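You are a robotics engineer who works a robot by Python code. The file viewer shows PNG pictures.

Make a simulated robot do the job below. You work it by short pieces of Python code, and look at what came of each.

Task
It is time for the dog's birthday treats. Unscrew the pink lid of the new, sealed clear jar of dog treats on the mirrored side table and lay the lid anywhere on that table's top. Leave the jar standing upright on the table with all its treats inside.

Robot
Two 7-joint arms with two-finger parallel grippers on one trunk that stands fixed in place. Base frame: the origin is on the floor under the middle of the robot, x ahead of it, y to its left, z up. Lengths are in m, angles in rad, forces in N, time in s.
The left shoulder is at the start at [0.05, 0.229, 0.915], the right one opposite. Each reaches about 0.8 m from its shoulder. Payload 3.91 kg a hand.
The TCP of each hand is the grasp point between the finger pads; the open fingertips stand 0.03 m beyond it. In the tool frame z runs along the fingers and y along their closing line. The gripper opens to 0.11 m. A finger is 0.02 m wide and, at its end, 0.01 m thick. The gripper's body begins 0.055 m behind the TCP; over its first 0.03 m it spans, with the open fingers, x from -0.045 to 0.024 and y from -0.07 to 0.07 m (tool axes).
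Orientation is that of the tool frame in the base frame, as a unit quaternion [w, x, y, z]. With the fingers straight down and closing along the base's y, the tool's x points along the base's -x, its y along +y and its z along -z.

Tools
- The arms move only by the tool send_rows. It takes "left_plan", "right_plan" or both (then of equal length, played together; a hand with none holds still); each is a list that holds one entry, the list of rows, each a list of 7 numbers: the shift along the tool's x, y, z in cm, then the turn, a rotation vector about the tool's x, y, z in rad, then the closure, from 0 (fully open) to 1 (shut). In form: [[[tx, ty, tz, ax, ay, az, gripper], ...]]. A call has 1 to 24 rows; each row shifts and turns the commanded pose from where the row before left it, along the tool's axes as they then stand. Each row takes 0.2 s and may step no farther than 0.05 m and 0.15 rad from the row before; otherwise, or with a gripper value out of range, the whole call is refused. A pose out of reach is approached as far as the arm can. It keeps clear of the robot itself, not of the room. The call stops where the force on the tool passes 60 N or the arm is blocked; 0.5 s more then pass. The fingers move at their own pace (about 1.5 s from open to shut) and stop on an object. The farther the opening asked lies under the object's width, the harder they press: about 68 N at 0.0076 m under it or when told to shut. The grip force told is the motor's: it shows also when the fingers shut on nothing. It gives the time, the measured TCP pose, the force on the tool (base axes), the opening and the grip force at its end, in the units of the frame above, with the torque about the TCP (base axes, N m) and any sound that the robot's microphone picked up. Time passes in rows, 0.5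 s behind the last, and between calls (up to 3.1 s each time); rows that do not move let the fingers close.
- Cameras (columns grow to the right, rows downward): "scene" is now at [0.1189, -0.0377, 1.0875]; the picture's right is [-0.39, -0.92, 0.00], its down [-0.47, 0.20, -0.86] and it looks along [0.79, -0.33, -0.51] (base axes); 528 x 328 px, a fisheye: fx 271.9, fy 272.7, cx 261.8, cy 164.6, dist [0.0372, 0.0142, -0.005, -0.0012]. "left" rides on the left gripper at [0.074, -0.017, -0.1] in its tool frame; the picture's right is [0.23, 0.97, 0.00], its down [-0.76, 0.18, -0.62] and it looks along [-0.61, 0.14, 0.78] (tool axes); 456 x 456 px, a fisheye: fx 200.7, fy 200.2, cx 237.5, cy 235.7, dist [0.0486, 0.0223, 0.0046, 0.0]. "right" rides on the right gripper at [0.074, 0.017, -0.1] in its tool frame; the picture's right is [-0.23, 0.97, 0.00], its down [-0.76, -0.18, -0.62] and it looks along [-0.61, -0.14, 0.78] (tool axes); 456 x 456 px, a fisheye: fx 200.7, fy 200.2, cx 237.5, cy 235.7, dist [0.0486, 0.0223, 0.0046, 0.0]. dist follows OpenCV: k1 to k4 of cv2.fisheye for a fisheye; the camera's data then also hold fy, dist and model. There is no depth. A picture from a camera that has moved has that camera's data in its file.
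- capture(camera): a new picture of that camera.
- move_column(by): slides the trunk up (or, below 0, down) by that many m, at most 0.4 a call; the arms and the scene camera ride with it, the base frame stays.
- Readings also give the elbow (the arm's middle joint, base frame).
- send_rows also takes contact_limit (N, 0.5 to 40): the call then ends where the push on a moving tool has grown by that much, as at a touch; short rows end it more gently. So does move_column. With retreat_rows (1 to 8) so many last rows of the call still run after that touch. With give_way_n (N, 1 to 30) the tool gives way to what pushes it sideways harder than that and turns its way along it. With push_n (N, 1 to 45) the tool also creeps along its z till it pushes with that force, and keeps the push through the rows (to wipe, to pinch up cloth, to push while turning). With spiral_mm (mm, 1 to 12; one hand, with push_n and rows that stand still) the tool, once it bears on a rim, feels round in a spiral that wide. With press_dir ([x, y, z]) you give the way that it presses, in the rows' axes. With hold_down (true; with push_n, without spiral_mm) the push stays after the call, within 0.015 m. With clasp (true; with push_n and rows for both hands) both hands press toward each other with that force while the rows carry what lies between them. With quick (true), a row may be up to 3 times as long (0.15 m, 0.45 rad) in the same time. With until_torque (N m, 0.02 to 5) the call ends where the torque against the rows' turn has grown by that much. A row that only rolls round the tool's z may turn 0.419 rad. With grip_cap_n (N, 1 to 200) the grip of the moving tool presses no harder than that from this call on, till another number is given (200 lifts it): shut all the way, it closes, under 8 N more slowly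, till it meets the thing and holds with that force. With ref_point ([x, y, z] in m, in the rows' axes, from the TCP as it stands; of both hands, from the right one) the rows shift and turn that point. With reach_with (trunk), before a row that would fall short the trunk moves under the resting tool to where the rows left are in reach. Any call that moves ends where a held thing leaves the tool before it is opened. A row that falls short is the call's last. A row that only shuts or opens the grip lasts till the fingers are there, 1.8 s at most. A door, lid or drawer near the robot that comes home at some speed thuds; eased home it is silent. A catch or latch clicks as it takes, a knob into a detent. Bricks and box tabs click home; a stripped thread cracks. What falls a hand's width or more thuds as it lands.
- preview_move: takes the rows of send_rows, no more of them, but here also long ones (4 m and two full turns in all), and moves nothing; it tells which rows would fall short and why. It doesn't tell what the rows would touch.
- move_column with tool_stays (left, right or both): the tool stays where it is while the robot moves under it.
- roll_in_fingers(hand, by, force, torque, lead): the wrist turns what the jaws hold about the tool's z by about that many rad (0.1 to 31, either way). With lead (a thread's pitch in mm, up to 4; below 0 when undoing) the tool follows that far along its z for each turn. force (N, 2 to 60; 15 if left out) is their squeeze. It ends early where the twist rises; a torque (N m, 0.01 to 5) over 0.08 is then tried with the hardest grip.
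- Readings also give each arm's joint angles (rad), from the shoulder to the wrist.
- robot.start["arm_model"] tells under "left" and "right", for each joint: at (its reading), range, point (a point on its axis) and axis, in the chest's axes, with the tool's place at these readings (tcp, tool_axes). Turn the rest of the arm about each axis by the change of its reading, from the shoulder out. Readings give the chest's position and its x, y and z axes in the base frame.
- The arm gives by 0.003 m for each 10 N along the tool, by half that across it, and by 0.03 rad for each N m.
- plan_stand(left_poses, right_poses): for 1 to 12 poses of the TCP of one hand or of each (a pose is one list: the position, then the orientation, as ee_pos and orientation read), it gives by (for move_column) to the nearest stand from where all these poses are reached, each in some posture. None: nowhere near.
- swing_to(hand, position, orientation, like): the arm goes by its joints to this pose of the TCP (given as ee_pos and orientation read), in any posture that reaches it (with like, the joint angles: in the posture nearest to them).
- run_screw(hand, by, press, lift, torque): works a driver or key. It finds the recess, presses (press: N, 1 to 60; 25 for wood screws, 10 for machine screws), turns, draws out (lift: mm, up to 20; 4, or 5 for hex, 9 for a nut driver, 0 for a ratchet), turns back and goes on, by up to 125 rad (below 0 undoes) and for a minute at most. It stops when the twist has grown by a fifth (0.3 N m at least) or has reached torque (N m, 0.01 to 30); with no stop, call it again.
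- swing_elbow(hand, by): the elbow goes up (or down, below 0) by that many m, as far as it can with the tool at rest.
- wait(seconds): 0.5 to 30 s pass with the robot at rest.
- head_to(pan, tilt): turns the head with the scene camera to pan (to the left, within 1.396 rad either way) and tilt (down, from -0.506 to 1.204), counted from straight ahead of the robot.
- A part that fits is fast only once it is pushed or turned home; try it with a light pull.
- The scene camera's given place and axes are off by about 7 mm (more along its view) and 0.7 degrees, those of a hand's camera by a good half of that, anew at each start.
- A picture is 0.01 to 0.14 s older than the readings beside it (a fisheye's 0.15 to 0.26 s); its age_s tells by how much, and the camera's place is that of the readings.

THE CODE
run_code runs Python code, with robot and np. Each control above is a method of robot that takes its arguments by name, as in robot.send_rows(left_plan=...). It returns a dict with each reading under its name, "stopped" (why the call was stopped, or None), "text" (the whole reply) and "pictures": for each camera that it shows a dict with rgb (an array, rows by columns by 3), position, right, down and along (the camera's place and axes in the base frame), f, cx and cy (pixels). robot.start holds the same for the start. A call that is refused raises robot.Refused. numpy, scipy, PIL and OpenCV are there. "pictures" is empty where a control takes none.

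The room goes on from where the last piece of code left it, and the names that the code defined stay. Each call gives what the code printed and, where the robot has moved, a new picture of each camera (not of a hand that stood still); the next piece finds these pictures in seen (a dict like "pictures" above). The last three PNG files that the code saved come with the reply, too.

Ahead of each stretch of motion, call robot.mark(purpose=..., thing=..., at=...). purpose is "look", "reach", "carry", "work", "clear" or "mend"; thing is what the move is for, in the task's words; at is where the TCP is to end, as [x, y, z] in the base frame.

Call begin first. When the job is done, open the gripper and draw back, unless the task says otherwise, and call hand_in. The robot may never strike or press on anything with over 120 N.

Request:
begin()

```text
The code runs in /workdir/runs/start0.
time: 0.0
left_ee_pos: [0.4092, -0.0787, 0.8723]
left_orientation: [0.0, 0.0, 1.0, 0.0]
left_wrist_force: [0.9, 0.8, -0.5]
left_ft_torque: [0.01, 0.0, -0.02]
left_finger_gap: 0.1101
left_grasp_force: 0.1
left_joint angles: [1.613, -0.073, -1.127, 1.381, 1.527, -2.011, 1.454]
left_elbow: [0.3568, 0.1869, 0.9366]
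right_ee_pos: [0.2593, -0.3262, 0.8076]
right_orientation: [0.0, 0.0, 1.0, 0.001]
right_wrist_force: [0.7, 0.5, -0.1]
right_ft_torque: [0.0, -0.01, -0.02]
right_finger_gap: 0.11
right_grasp_force: 0.1
right_joint angles: [0.417, 1.829, -0.145, 2.449, -1.203, 1.566, -2.337]
right_elbow: [0.0376, -0.528, 0.9909]
trunk travel left (down, up): [-0.135, 0.368]
chest position: [0.0001, -0.0001, 0.9151]
chest axes: [[1.0, -0.0002, 0.0], [0.0002, 1.0, 0.0], [0.0, 0.0, 1.0]]
head pan, tilt: [-0.398, 0.536]
at 0 s; pictures: scene, right, left
```

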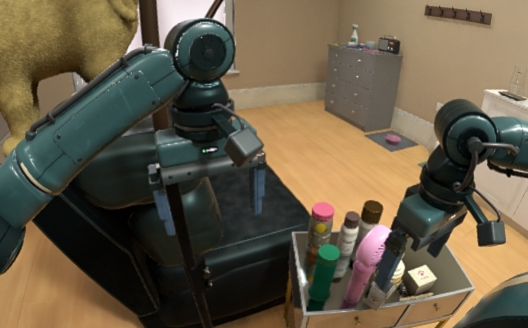

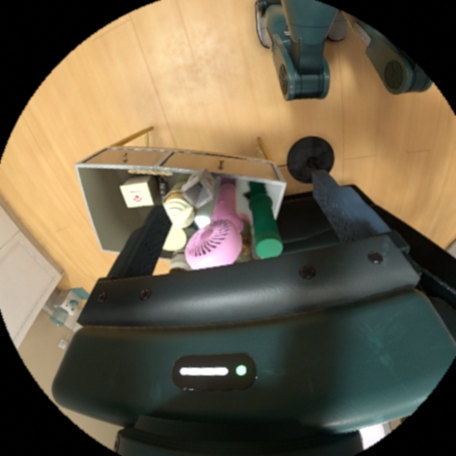

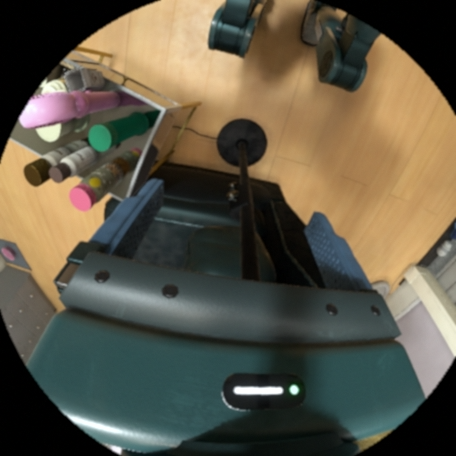

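```python
import numpy as np, cv2, json
from PIL import Image
s=robot.start
print(s.keys())
for k,v in s.items():
    if k not in('pictures','text'): print(k,v)
for c,p in s['pictures'].items():
    print(c,{k:(v if k!='rgb' else v.shape) for k,v in p.items()})
def up(p,box,f,name):
    im=Image.fromarray(p['rgb'] if isinstance(p,dict) else p).crop(box)
    im=im.resize((int(im.width*f),int(im.height*f)),Image.BICUBIC); im.save(name)
up(s['pictures']['scene'],(0,0,528,328),2.5,'a.png')
up(s['pictures']['scene'],(270,180,490,328),6,'b.png')
up(s['pictures']['left'],(0,40,220,240),5,'c.png')
```

```text
dict_keys(['stopped', 'text', 'time', 'left_ee_pos', 'left_orientation', 'left_wrist_force', 'left_ft_torque', 'left_finger_gap', 'left_grasp_force', 'left_joint angles', 'left_elbow', 'right_ee_pos', 'right_orientation', 'right_wrist_force', 'right_ft_torque', 'right_finger_gap', 'right_grasp_force', 'right_joint angles', 'right_elbow', 'trunk travel left (down, up)', 'chest position', 'chest axes', 'head pan, tilt', 'pictures', 'arm_model'])
stopped None
time 0.0
left_ee_pos [0.4092, -0.0787, 0.8723]
left_orientation [0.0, 0.0, 1.0, 0.0]
left_wrist_force [0.9, 0.8, -0.5]
left_ft_torque [0.01, 0.0, -0.02]
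left_finger_gap 0.1101
left_grasp_force 0.1
left_joint angles [1.613, -0.073, -1.127, 1.381, 1.527, -2.011, 1.454]
left_elbow [0.3568, 0.1869, 0.9366]
right_ee_pos [0.2593, -0.3262, 0.8076]
right_orientation [0.0, 0.0, 1.0, 0.001]
right_wrist_force [0.7, 0.5, -0.1]
right_ft_torque [0.0, -0.01, -0.02]
right_finger_gap 0.11
right_grasp_force 0.1
right_joint angles [0.417, 1.829, -0.145, 2.449, -1.203, 1.566, -2.337]
right_elbow [0.0376, -0.528, 0.9909]
trunk travel left (down, up) [-0.135, 0.368]
chest position [0.0001, -0.0001, 0.9151]
chest axes [[1.0, -0.0002, 0.0], [0.0002, 1.0, 0.0], [0.0, 0.0, 1.0]]
head pan, tilt [-0.398, 0.536]
arm_model {'left': {'at': [1.61286, -0.07365, -1.12836, 1.38021, 1.52734, -2.0101, 1.45334], 'range': [[-1.15192, 2.96706], [-0.40143, 2.56563], [-2.56563, 2.56563], [0.03491, 2.51327], [-2.86234, 2.86234], [-2.00713, 2.00713], [-3.00197, 3.00197]], 'point': [[0.05, 0.1646, 0.0], [0.05, 0.229, 0.0], [0.1427, 0.2222, 0.0039], [0.3572, 0.1882, 0.0215], [0.3872, 0.1039, 0.0616], [0.4088, -0.0795, 0.1483], [0.4088, -0.0795, 0.0933]], 'axis': [[0.0, -1.0, 0.0], [-0.0421, 0.0, 0.9991], [-0.9964, 0.0736, -0.042], [0.0066, -0.427, -0.9042], [-0.1058, 0.8989, -0.4253], [-0.9931, -0.1169, 0.0], [0.0, 0.0, 1.0]], 'slides': [False, False, False, False, False, False, False], 'tcp': [0.4088, -0.0795, -0.0417], 'tool_axes': [[-1.0, 0.0002, 0.0], [0.0002, 1.0, 0.0], [0.0, 0.0, -1.0]]}, 'right': {'at': [0.41713, 1.82876, -0.14434, 2.448, -1.20288, 1.56626, -2.33752], 'range': [[-1.15192, 2.96706], [-0.40143, 2.56563], [-2.56563, 2.56563], [0.03491, 2.51327], [-2.86234, 2.86234], [-2.00713, 2.00713], [-3.00197, 3.00197]], 'point': [[0.05, -0.1646, 0.0], [0.05, -0.229, 0.0], [0.0404, -0.3189, 0.0217], [0.0372, -0.5295, 0.0778], [0.1173, -0.4733, 0.0846], [0.2588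, -0.3264, 0.0837], [0.2588, -0.3264, 0.0287]], 'axis': [[0.0, -1.0, 0.0], [-0.9143, 0.0, -0.4051], [-0.1034, -0.9669, 0.2333], [-0.2561, 0.2525, 0.9331], [0.6939, 0.7201, -0.0044], [-0.7201, 0.6939, 0.0], [0.0, 0.0, -1.0]], 'slides': [False, False, False, False, False, False, False], 'tcp': [0.2588, -0.3264, -0.1063], 'tool_axes': [[-1.0, 0.0003, 0.0], [0.0003, 1.0, 0.0], [0.0, 0.0, -1.0]]}}
scene {'position': array([ 0.1189, -0.0377,  1.0875]), 'right': array([-0.3871, -0.922 ,  0.    ]), 'down': array([-0.4709,  0.1977, -0.8598]), 'along': array([ 0.7927, -0.3328, -0.5107]), 'f': 271.9, 'cx': 261.8, 'cy': 164.6, 'fy': 272.7, 'dist': array([ 0.0372,  0.0142, -0.005 , -0.0012]), 'model': 'fisheye', 'age_s': 0.176, 'rgb': (328, 528, 3)}
right {'position': array([ 0.1845, -0.31  ,  0.9084]), 'right': array([0.2274, 0.9738, 0.001 ]), 'down': array([ 0.7608, -0.1783,  0.6239]), 'along': array([ 0.6078, -0.1412, -0.7814]), 'f': 200.7, 'cx': 237.5, 'cy': 235.7, 'fy': 200.2, 'dist': array([0.0486, 0.0223, 0.0046, 0.    ]), 'model': 'fisheye', 'age_s': 0.252, 'rgb': (456, 456, 3)}
left {'position': array([ 0.3359, -0.0961,  0.9738]), 'right': array([-2.267e-01,  9.739e-01,  7.000e-04]), 'down': array([0.7621, 0.177 , 0.6228]), 'along': array([ 0.6065,  0.1417, -0.7824]), 'f': 200.7, 'cx': 237.5, 'cy': 235.7, 'fy': 200.2, 'dist': array([0.0486, 0.0223, 0.0046, 0.    ]), 'model': 'fisheye', 'age_s': 0.212, 'rgb': (456, 456, 3)}
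at 0 s; pictures: a.png, b.png, c.png
```

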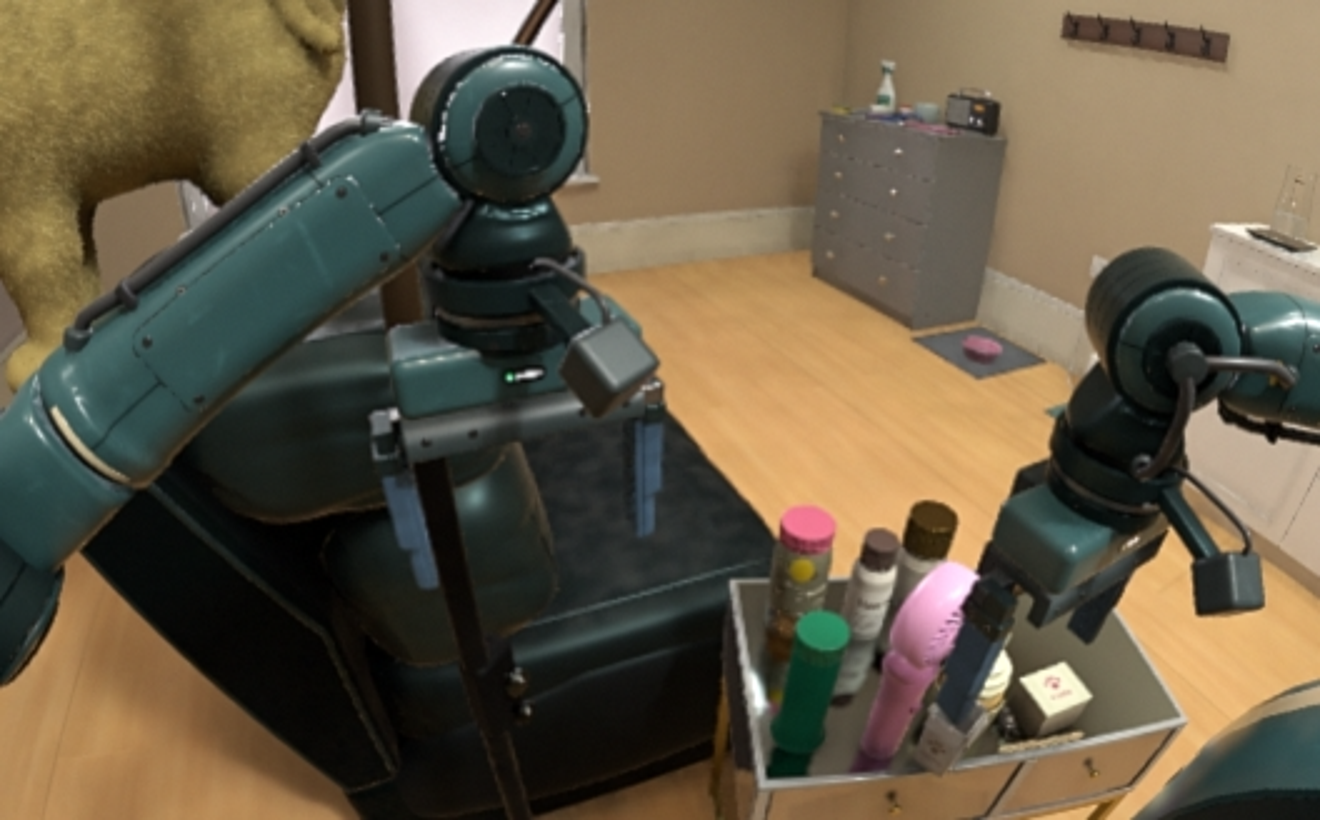

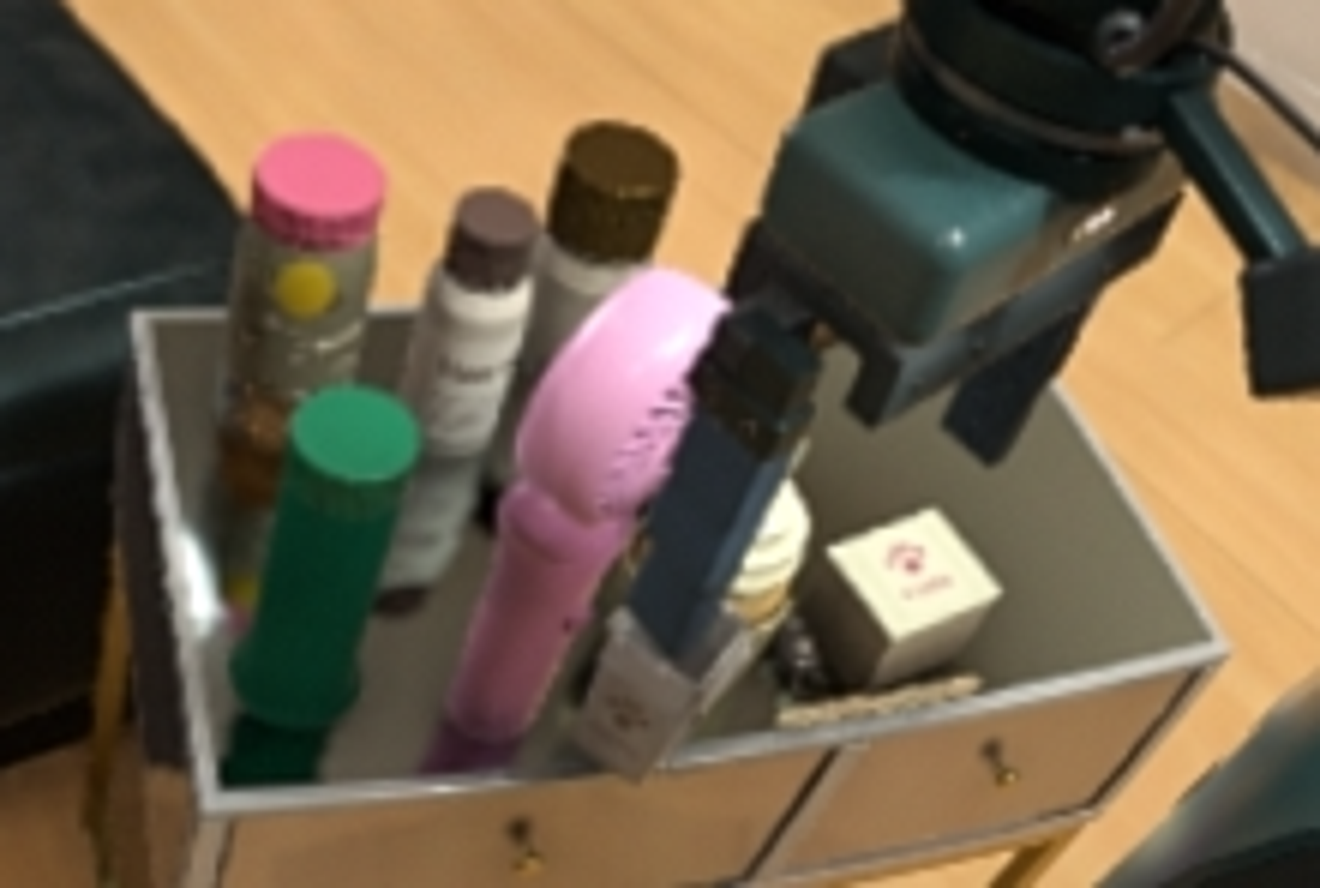

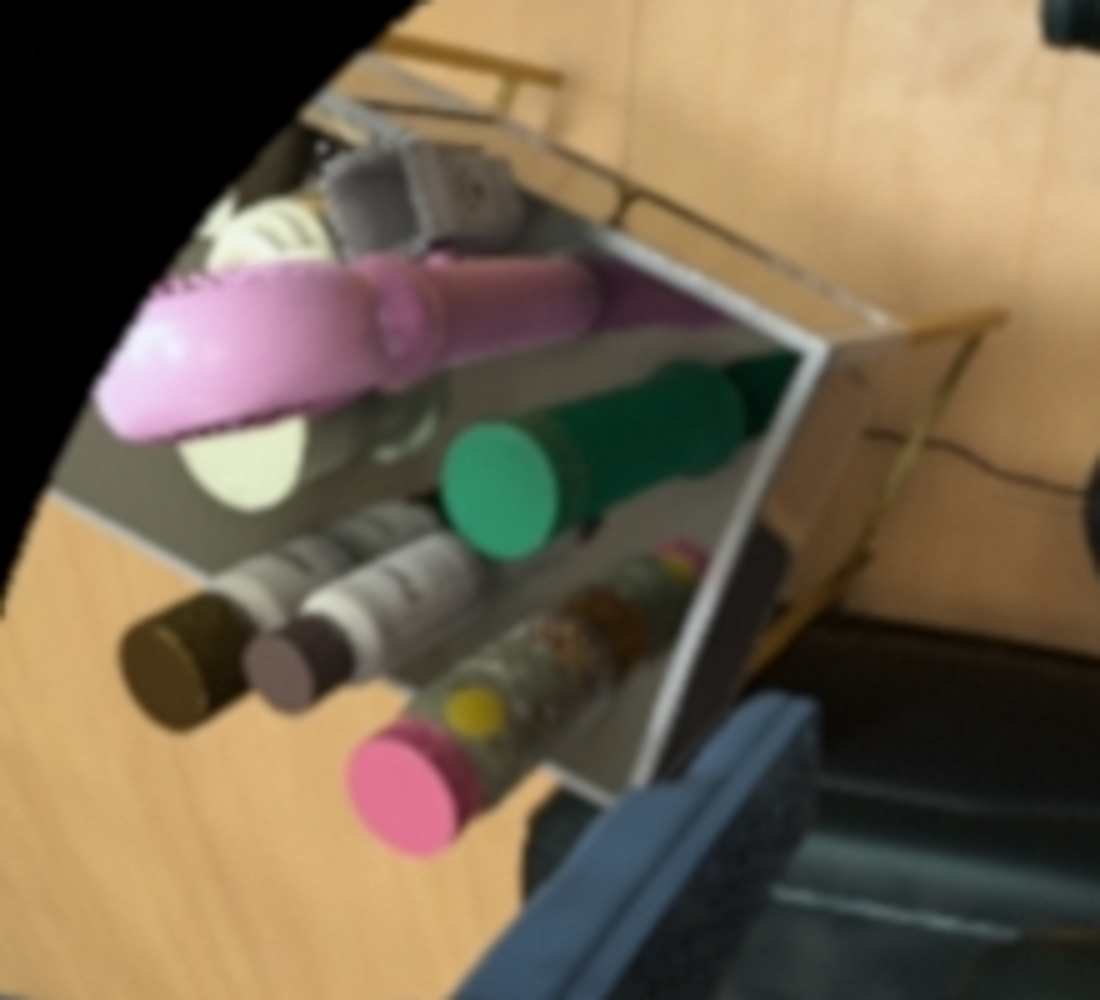

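```python
from scipy.spatial.transform import Rotation as Rot
from scipy.optimize import least_squares
def ray(p,u,v):
    x=(u-p['cx'])/p['f']; y=(v-p['cy'])/p.get('fy',p['f'])
    td=np.hypot(x,y); k=p['dist']; t=td
    for i in range(30):
        f=t*(1+k[0]*t**2+k[1]*t**4+k[2]*t**6+k[3]*t**8)-td
        df=1+3*k[0]*t**2+5*k[1]*t**4+7*k[2]*t**6+9*k[3]*t**8
        t-=f/df
    if td<1e-9: return np.array(p['along'])
    d=np.sin(t)*(x/td*np.array(p['right'])+y/td*np.array(p['down']))+np.cos(t)*np.array(p['along'])
    return d/np.linalg.norm(d)
def proj(p,X):
    X=np.atleast_2d(X)-np.array(p['position'])
    x=X@np.array(p['right']); y=X@np.array(p['down']); z=X@np.array(p['along'])
    r=np.hypot(x,y); t=np.arctan2(r,z); k=p['dist']
    td=t*(1+k[0]*t**2+k[1]*t**4+k[2]*t**6+k[3]*t**8)
    return np.c_[p['cx']+p['f']*td*x/np.maximum(r,1e-9), p['cy']+p['fy']*td*y/np.maximum(r,1e-9)]
def tri(obs):
    A=np.zeros((3,3)); b=np.zeros(3)
    for p,u,v in obs:
        d=ray(p,u,v); M=np.eye(3)-np.outer(d,d); A+=M; b+=M@np.array(p['position'])
    X=np.linalg.solve(A,b)
    return X,[np.round(proj(p,X)[0]-[u,v],1) for p,u,v in obs]
def onz(p,u,v,z):
    d=ray(p,u,v); o=np.array(p['position']); return o+d*(z-o[2])/d[2]
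def avgcap(c,n=8):
    ims=[]
    for i in range(n):
        r=robot.capture(camera=c); p=r['pictures'][c]; ims.append(p['rgb'].astype(float))
    p=dict(p); p['rgb']=np.mean(ims,0).round().astype(np.uint8); p['t']=r.get('time'); return p
S0=s['pictures']['scene'];L0=s['pictures']['left'];R0=s['pictures']['right']
def sb(x,y): return (S0,270+x/6-.5,180+y/6-.5)
def lc(x,y): return (L0,x/5-.5,40+y/5-.5)
for n,o in dict(lid=[sb(320,172),lc(402,797)],green=[sb(357,432),lc(499,490)],mauve=[sb(497,213),lc(278,671)],brown=[sb(622,157),lc(163,675)],
  cornerNL=[sb(207,808),lc(820,347)],cornerFL=[sb(135,315),lc(630,815)]).items():
    print(n,tri(o))
up(R0,(60,110,320,300),5,'a.png')
up(L0,(0,0,456,456),2.5,'b.png')
```

```text
lid (array([ 0.6051428 , -0.43699868,  0.58754421]), [array([ 0.8, -1.5]), array([ 1.7, -1. ])])
green (array([ 0.44031035, -0.34379208,  0.60935966]), [array([ 0.8, -0.8]), array([ 1.4, -0.3])])
mauve (array([ 0.5391141 , -0.49506882,  0.59273341]), [array([ 0.8, -1.9]), array([ 2.1, -1.3])])
brown (array([ 0.55441244, -0.59364254,  0.58227506]), [array([ 0.6, -2.1]), array([ 2. , -1.6])])
cornerNL (array([ 0.39475856, -0.27118392,  0.44097201]), [array([ 0.4, -0.1]), array([0.4, 0.1])])
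cornerFL (array([ 0.74876652, -0.42788875,  0.36137387]), [array([ 0.6, -0.5]), array([ 0.8, -0.2])])
at 0 s; pictures: a.png, b.png
```

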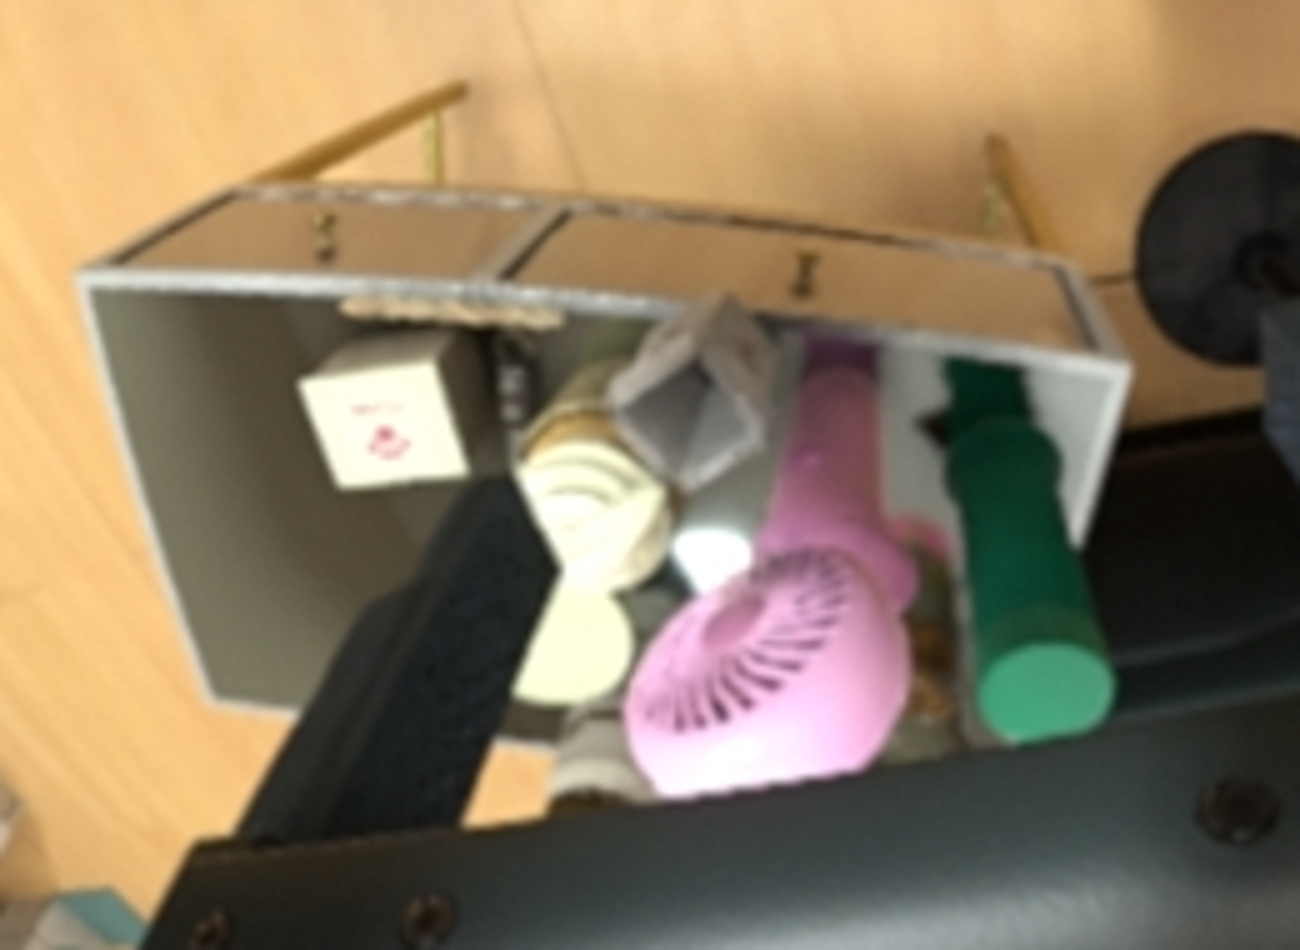

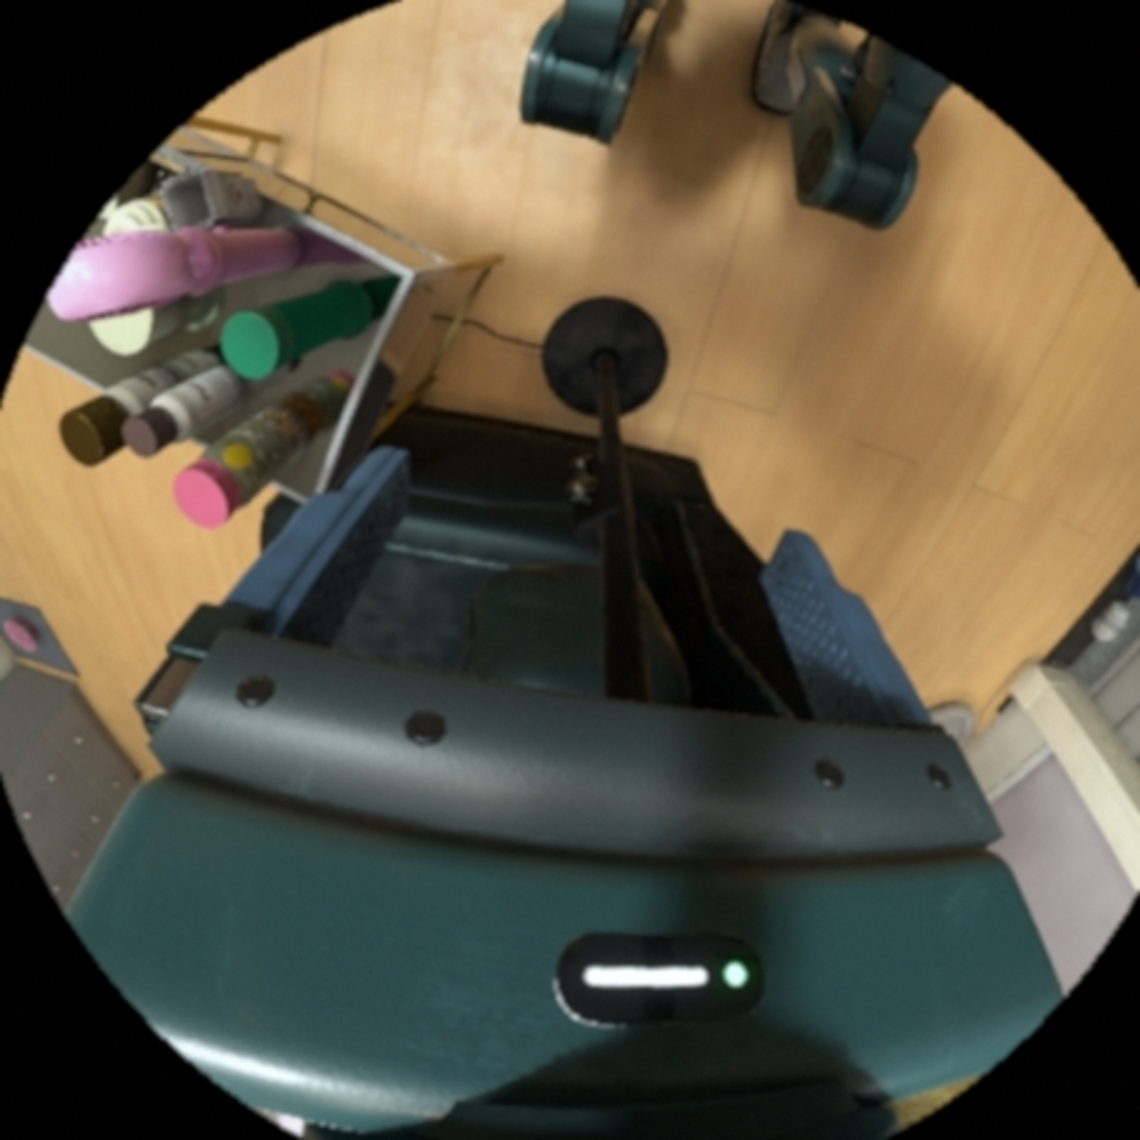

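```python
def ra(x,y): return (R0,60+x/5-.5,110+y/5-.5)
def lf(x,y): return (L0,x/2.5-.5,y/2.5-.5)
def sf(x,y): return (S0,x/2.5-.5,y/2.5-.5)
pts=dict(lid=[sb(320,172),lc(402,797)],green=[sb(357,432),lc(499,490),ra(1047,692)],mauve=[sb(497,213),lc(278,671)],brown=[sb(622,157),lc(163,675)],
  cNL=[sb(205,812),lc(825,345),ra(1130,363)],cNR=[sb(1228,650),ra(80,270)],
  knobL=[sb(527,862),ra(808,258)],knobR=[sb(1005,772),ra(325,222)],
  box1=[sb(828,548),ra(470,474)],box2=[sb(933,508),ra(340,490)],box3=[sb(1000,592),ra(300,381)],box4=[sb(895,640),ra(436,361)],
  lampbase=[lf(605,355),(R0,311,160)], leg=[lc(1003,317),ra(995,135)],legR=[lc(560,78),ra(465,88)])
for n,o in pts.items(): print(n,tri(o))
print('lamp on floor',onz(*lf(605,355),0.02),onz(R0,311,160,0.02))
for z in(0.44,0.46,0.48):
    print(z,[np.round(onz(*o,z),3) for o in (sb(205,812),sb(1228,650),sb(135,315),lc(630,815),ra(213,703))])
up(S0,(0,0,264,328),4,'a.png')
up(R0,(0,0,456,456),2.5,'b.png')
```

```text
lid (array([ 0.6051428 , -0.43699868,  0.58754421]), [array([ 0.8, -1.5]), array([ 1.7, -1. ])])
green (array([ 0.42044698, -0.31333032,  0.65285402]), [array([-2.6, -3.4]), array([ 1.6, -4.4]), array([-2.3, -0.2])])
mauve (array([ 0.5391141 , -0.49506882,  0.59273341]), [array([ 0.8, -1.9]), array([ 2.1, -1.3])])
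brown (array([ 0.55441244, -0.59364254,  0.58227506]), [array([ 0.6, -2.1]), array([ 2. , -1.6])])
cNL (array([ 0.38044733, -0.2493405 ,  0.49276728]), [array([-2. , -2.9]), array([ 1.8, -3. ]), array([-2.1, -0.1])])
cNR (array([ 0.19434539, -0.80068675,  0.41548011]), [array([-0.7, -0. ]), array([-0.8, -0.3])])
knobL (array([ 0.31371789, -0.38104579,  0.43785861]), [array([-1. , -1.7]), array([-0.5, -2. ])])
knobR (array([ 0.22662668, -0.62833968,  0.41402367]), [array([-1.2, -0.7]), array([-1. , -1.2])])
box1 (array([ 0.32991552, -0.52469228,  0.55427776]), [array([-0.8, -2.3]), array([-0.3, -2.9])])
box2 (array([ 0.32345774, -0.5964309 ,  0.54433051]), [array([-0.9, -2.4]), array([-0.3, -3.1])])
box3 (array([ 0.27732732, -0.6079273 ,  0.52070866]), [array([-1.2, -1.4]), array([-0.9, -2. ])])
box4 (array([ 0.28221494, -0.52437013,  0.54226598]), [array([-1.3, -1.9]), array([-0.9, -2.7])])
lampbase (array([ 0.53122674, -0.02782401, -0.01532269]), [array([ 0.5, -0.4]), array([-0.3,  0.6])])
leg (array([ 0.38924471, -0.2586161 , -0.06330763]), [array([ 1.2, -1.2]), array([-0.6,  1.5])])
legR (array([ 0.20593774, -0.72911013, -0.05658805]), [array([ 0.7, -0.7]), array([-0.3,  1. ])])
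lamp on floor [ 0.52681222 -0.03201931  0.02      ] [ 0.5153491  -0.03695227  0.02      ]
0.44 [array([ 0.394, -0.269,  0.44 ]), array([ 0.19 , -0.775,  0.44 ]), array([ 0.679, -0.382,  0.44 ]), array([ 0.697, -0.388,  0.44 ]), array([ 0.502, -0.893,  0.44 ])]
0.46 [array([ 0.385, -0.262,  0.46 ]), array([ 0.188, -0.752,  0.46 ]), array([ 0.662, -0.372,  0.46 ]), array([ 0.683, -0.378,  0.46 ]), array([ 0.488, -0.868,  0.46 ])]
0.48 [array([ 0.377, -0.254,  0.48 ]), array([ 0.186, -0.729,  0.48 ]), array([ 0.644, -0.361,  0.48 ]), array([ 0.67 , -0.367,  0.48 ]), array([ 0.474, -0.843,  0.48 ])]
at 0 s; pictures: a.png, b.png
```

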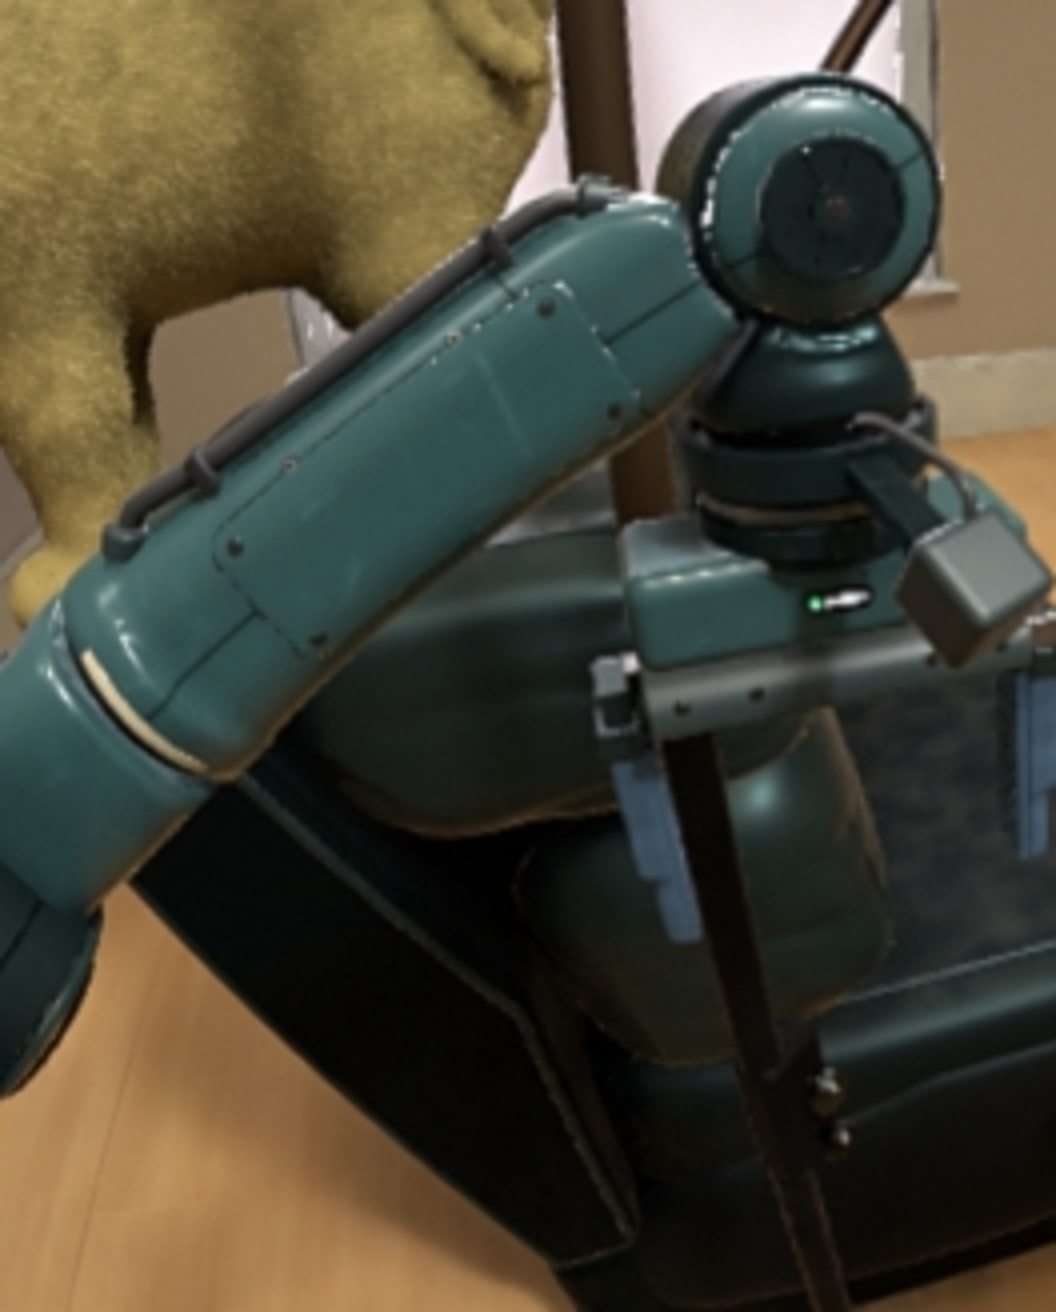

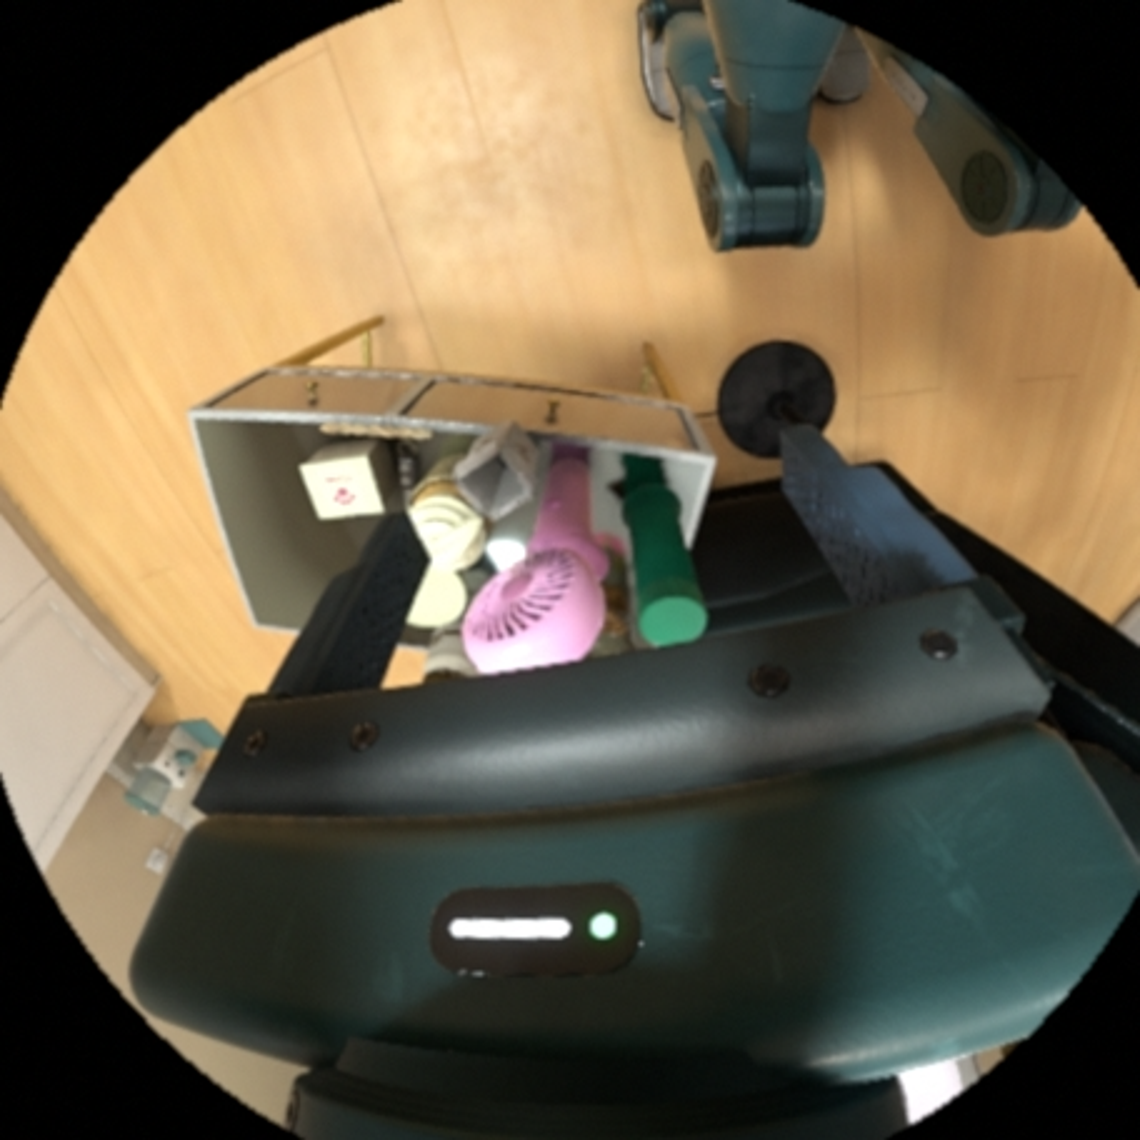

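```python
from PIL import ImageDraw
def q2R(q): return Rot.from_quat([q[1],q[2],q[3],q[0]]).as_matrix()
def R2q(R):
    q=Rot.from_matrix(R).as_quat(); return [q[3],q[0],q[1],q[2]]
def view(p,box,f,name,lines=(),pts=(),gamma=1.0,grid=True):
    a=p['rgb']
    if gamma!=1: a=(255*(a/255.)**gamma).astype(np.uint8)
    im=Image.fromarray(a).crop(box); im=im.resize((int(im.width*f),int(im.height*f)),Image.BICUBIC)
    d=ImageDraw.Draw(im)
    T=lambda uv:[((u+.5-box[0])*f,(v+.5-box[1])*f) for u,v in uv]
    for L in lines: d.line(T(proj(p,np.array(L))),fill=(255,0,0),width=1)
    for X in pts:
        (u,v),=T(proj(p,np.array(X))); d.ellipse([u-3,v-3,u+3,v+3],outline=(0,255,255))
    if name: im.save(name)
    return im
def fingers(pos,q,gap):
    R=q2R(q); out=[]
    for sg in(1,-1):
        y0=sg*gap/2;y1=sg*(gap/2+.01)
        out.append([np.array(pos)+R@np.array(c) for c in[(.01,y0,-.02),(.01,y0,.03),(-.01,y0,.03),(-.01,y1,.03),(.01,y1,.03),(.01,y0,.03),(-.01,y0,.03),(-.01,y0,-.02)]])
    return out
FL=fingers(s['left_ee_pos'],s['left_orientation'],.11);FR=fingers(s['right_ee_pos'],s['right_orientation'],.11)
view(S0,(135,140,285,250),9,'a.png',FL,gamma=.7)
view(S0,(350,210,470,310),10,'b.png',FR,gamma=.7)
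i1=view(L0,(60,160,400,320),4,None,FL,gamma=.7);i2=view(R0,(80,140,420,300),4,None,FR,gamma=.7)
im=Image.new('RGB',(1360,1280));im.paste(i1,(0,0));im.paste(i2,(0,640));im.save('c.png')
```

```text
at 0 s; pictures: a.png, b.png, c.png
```

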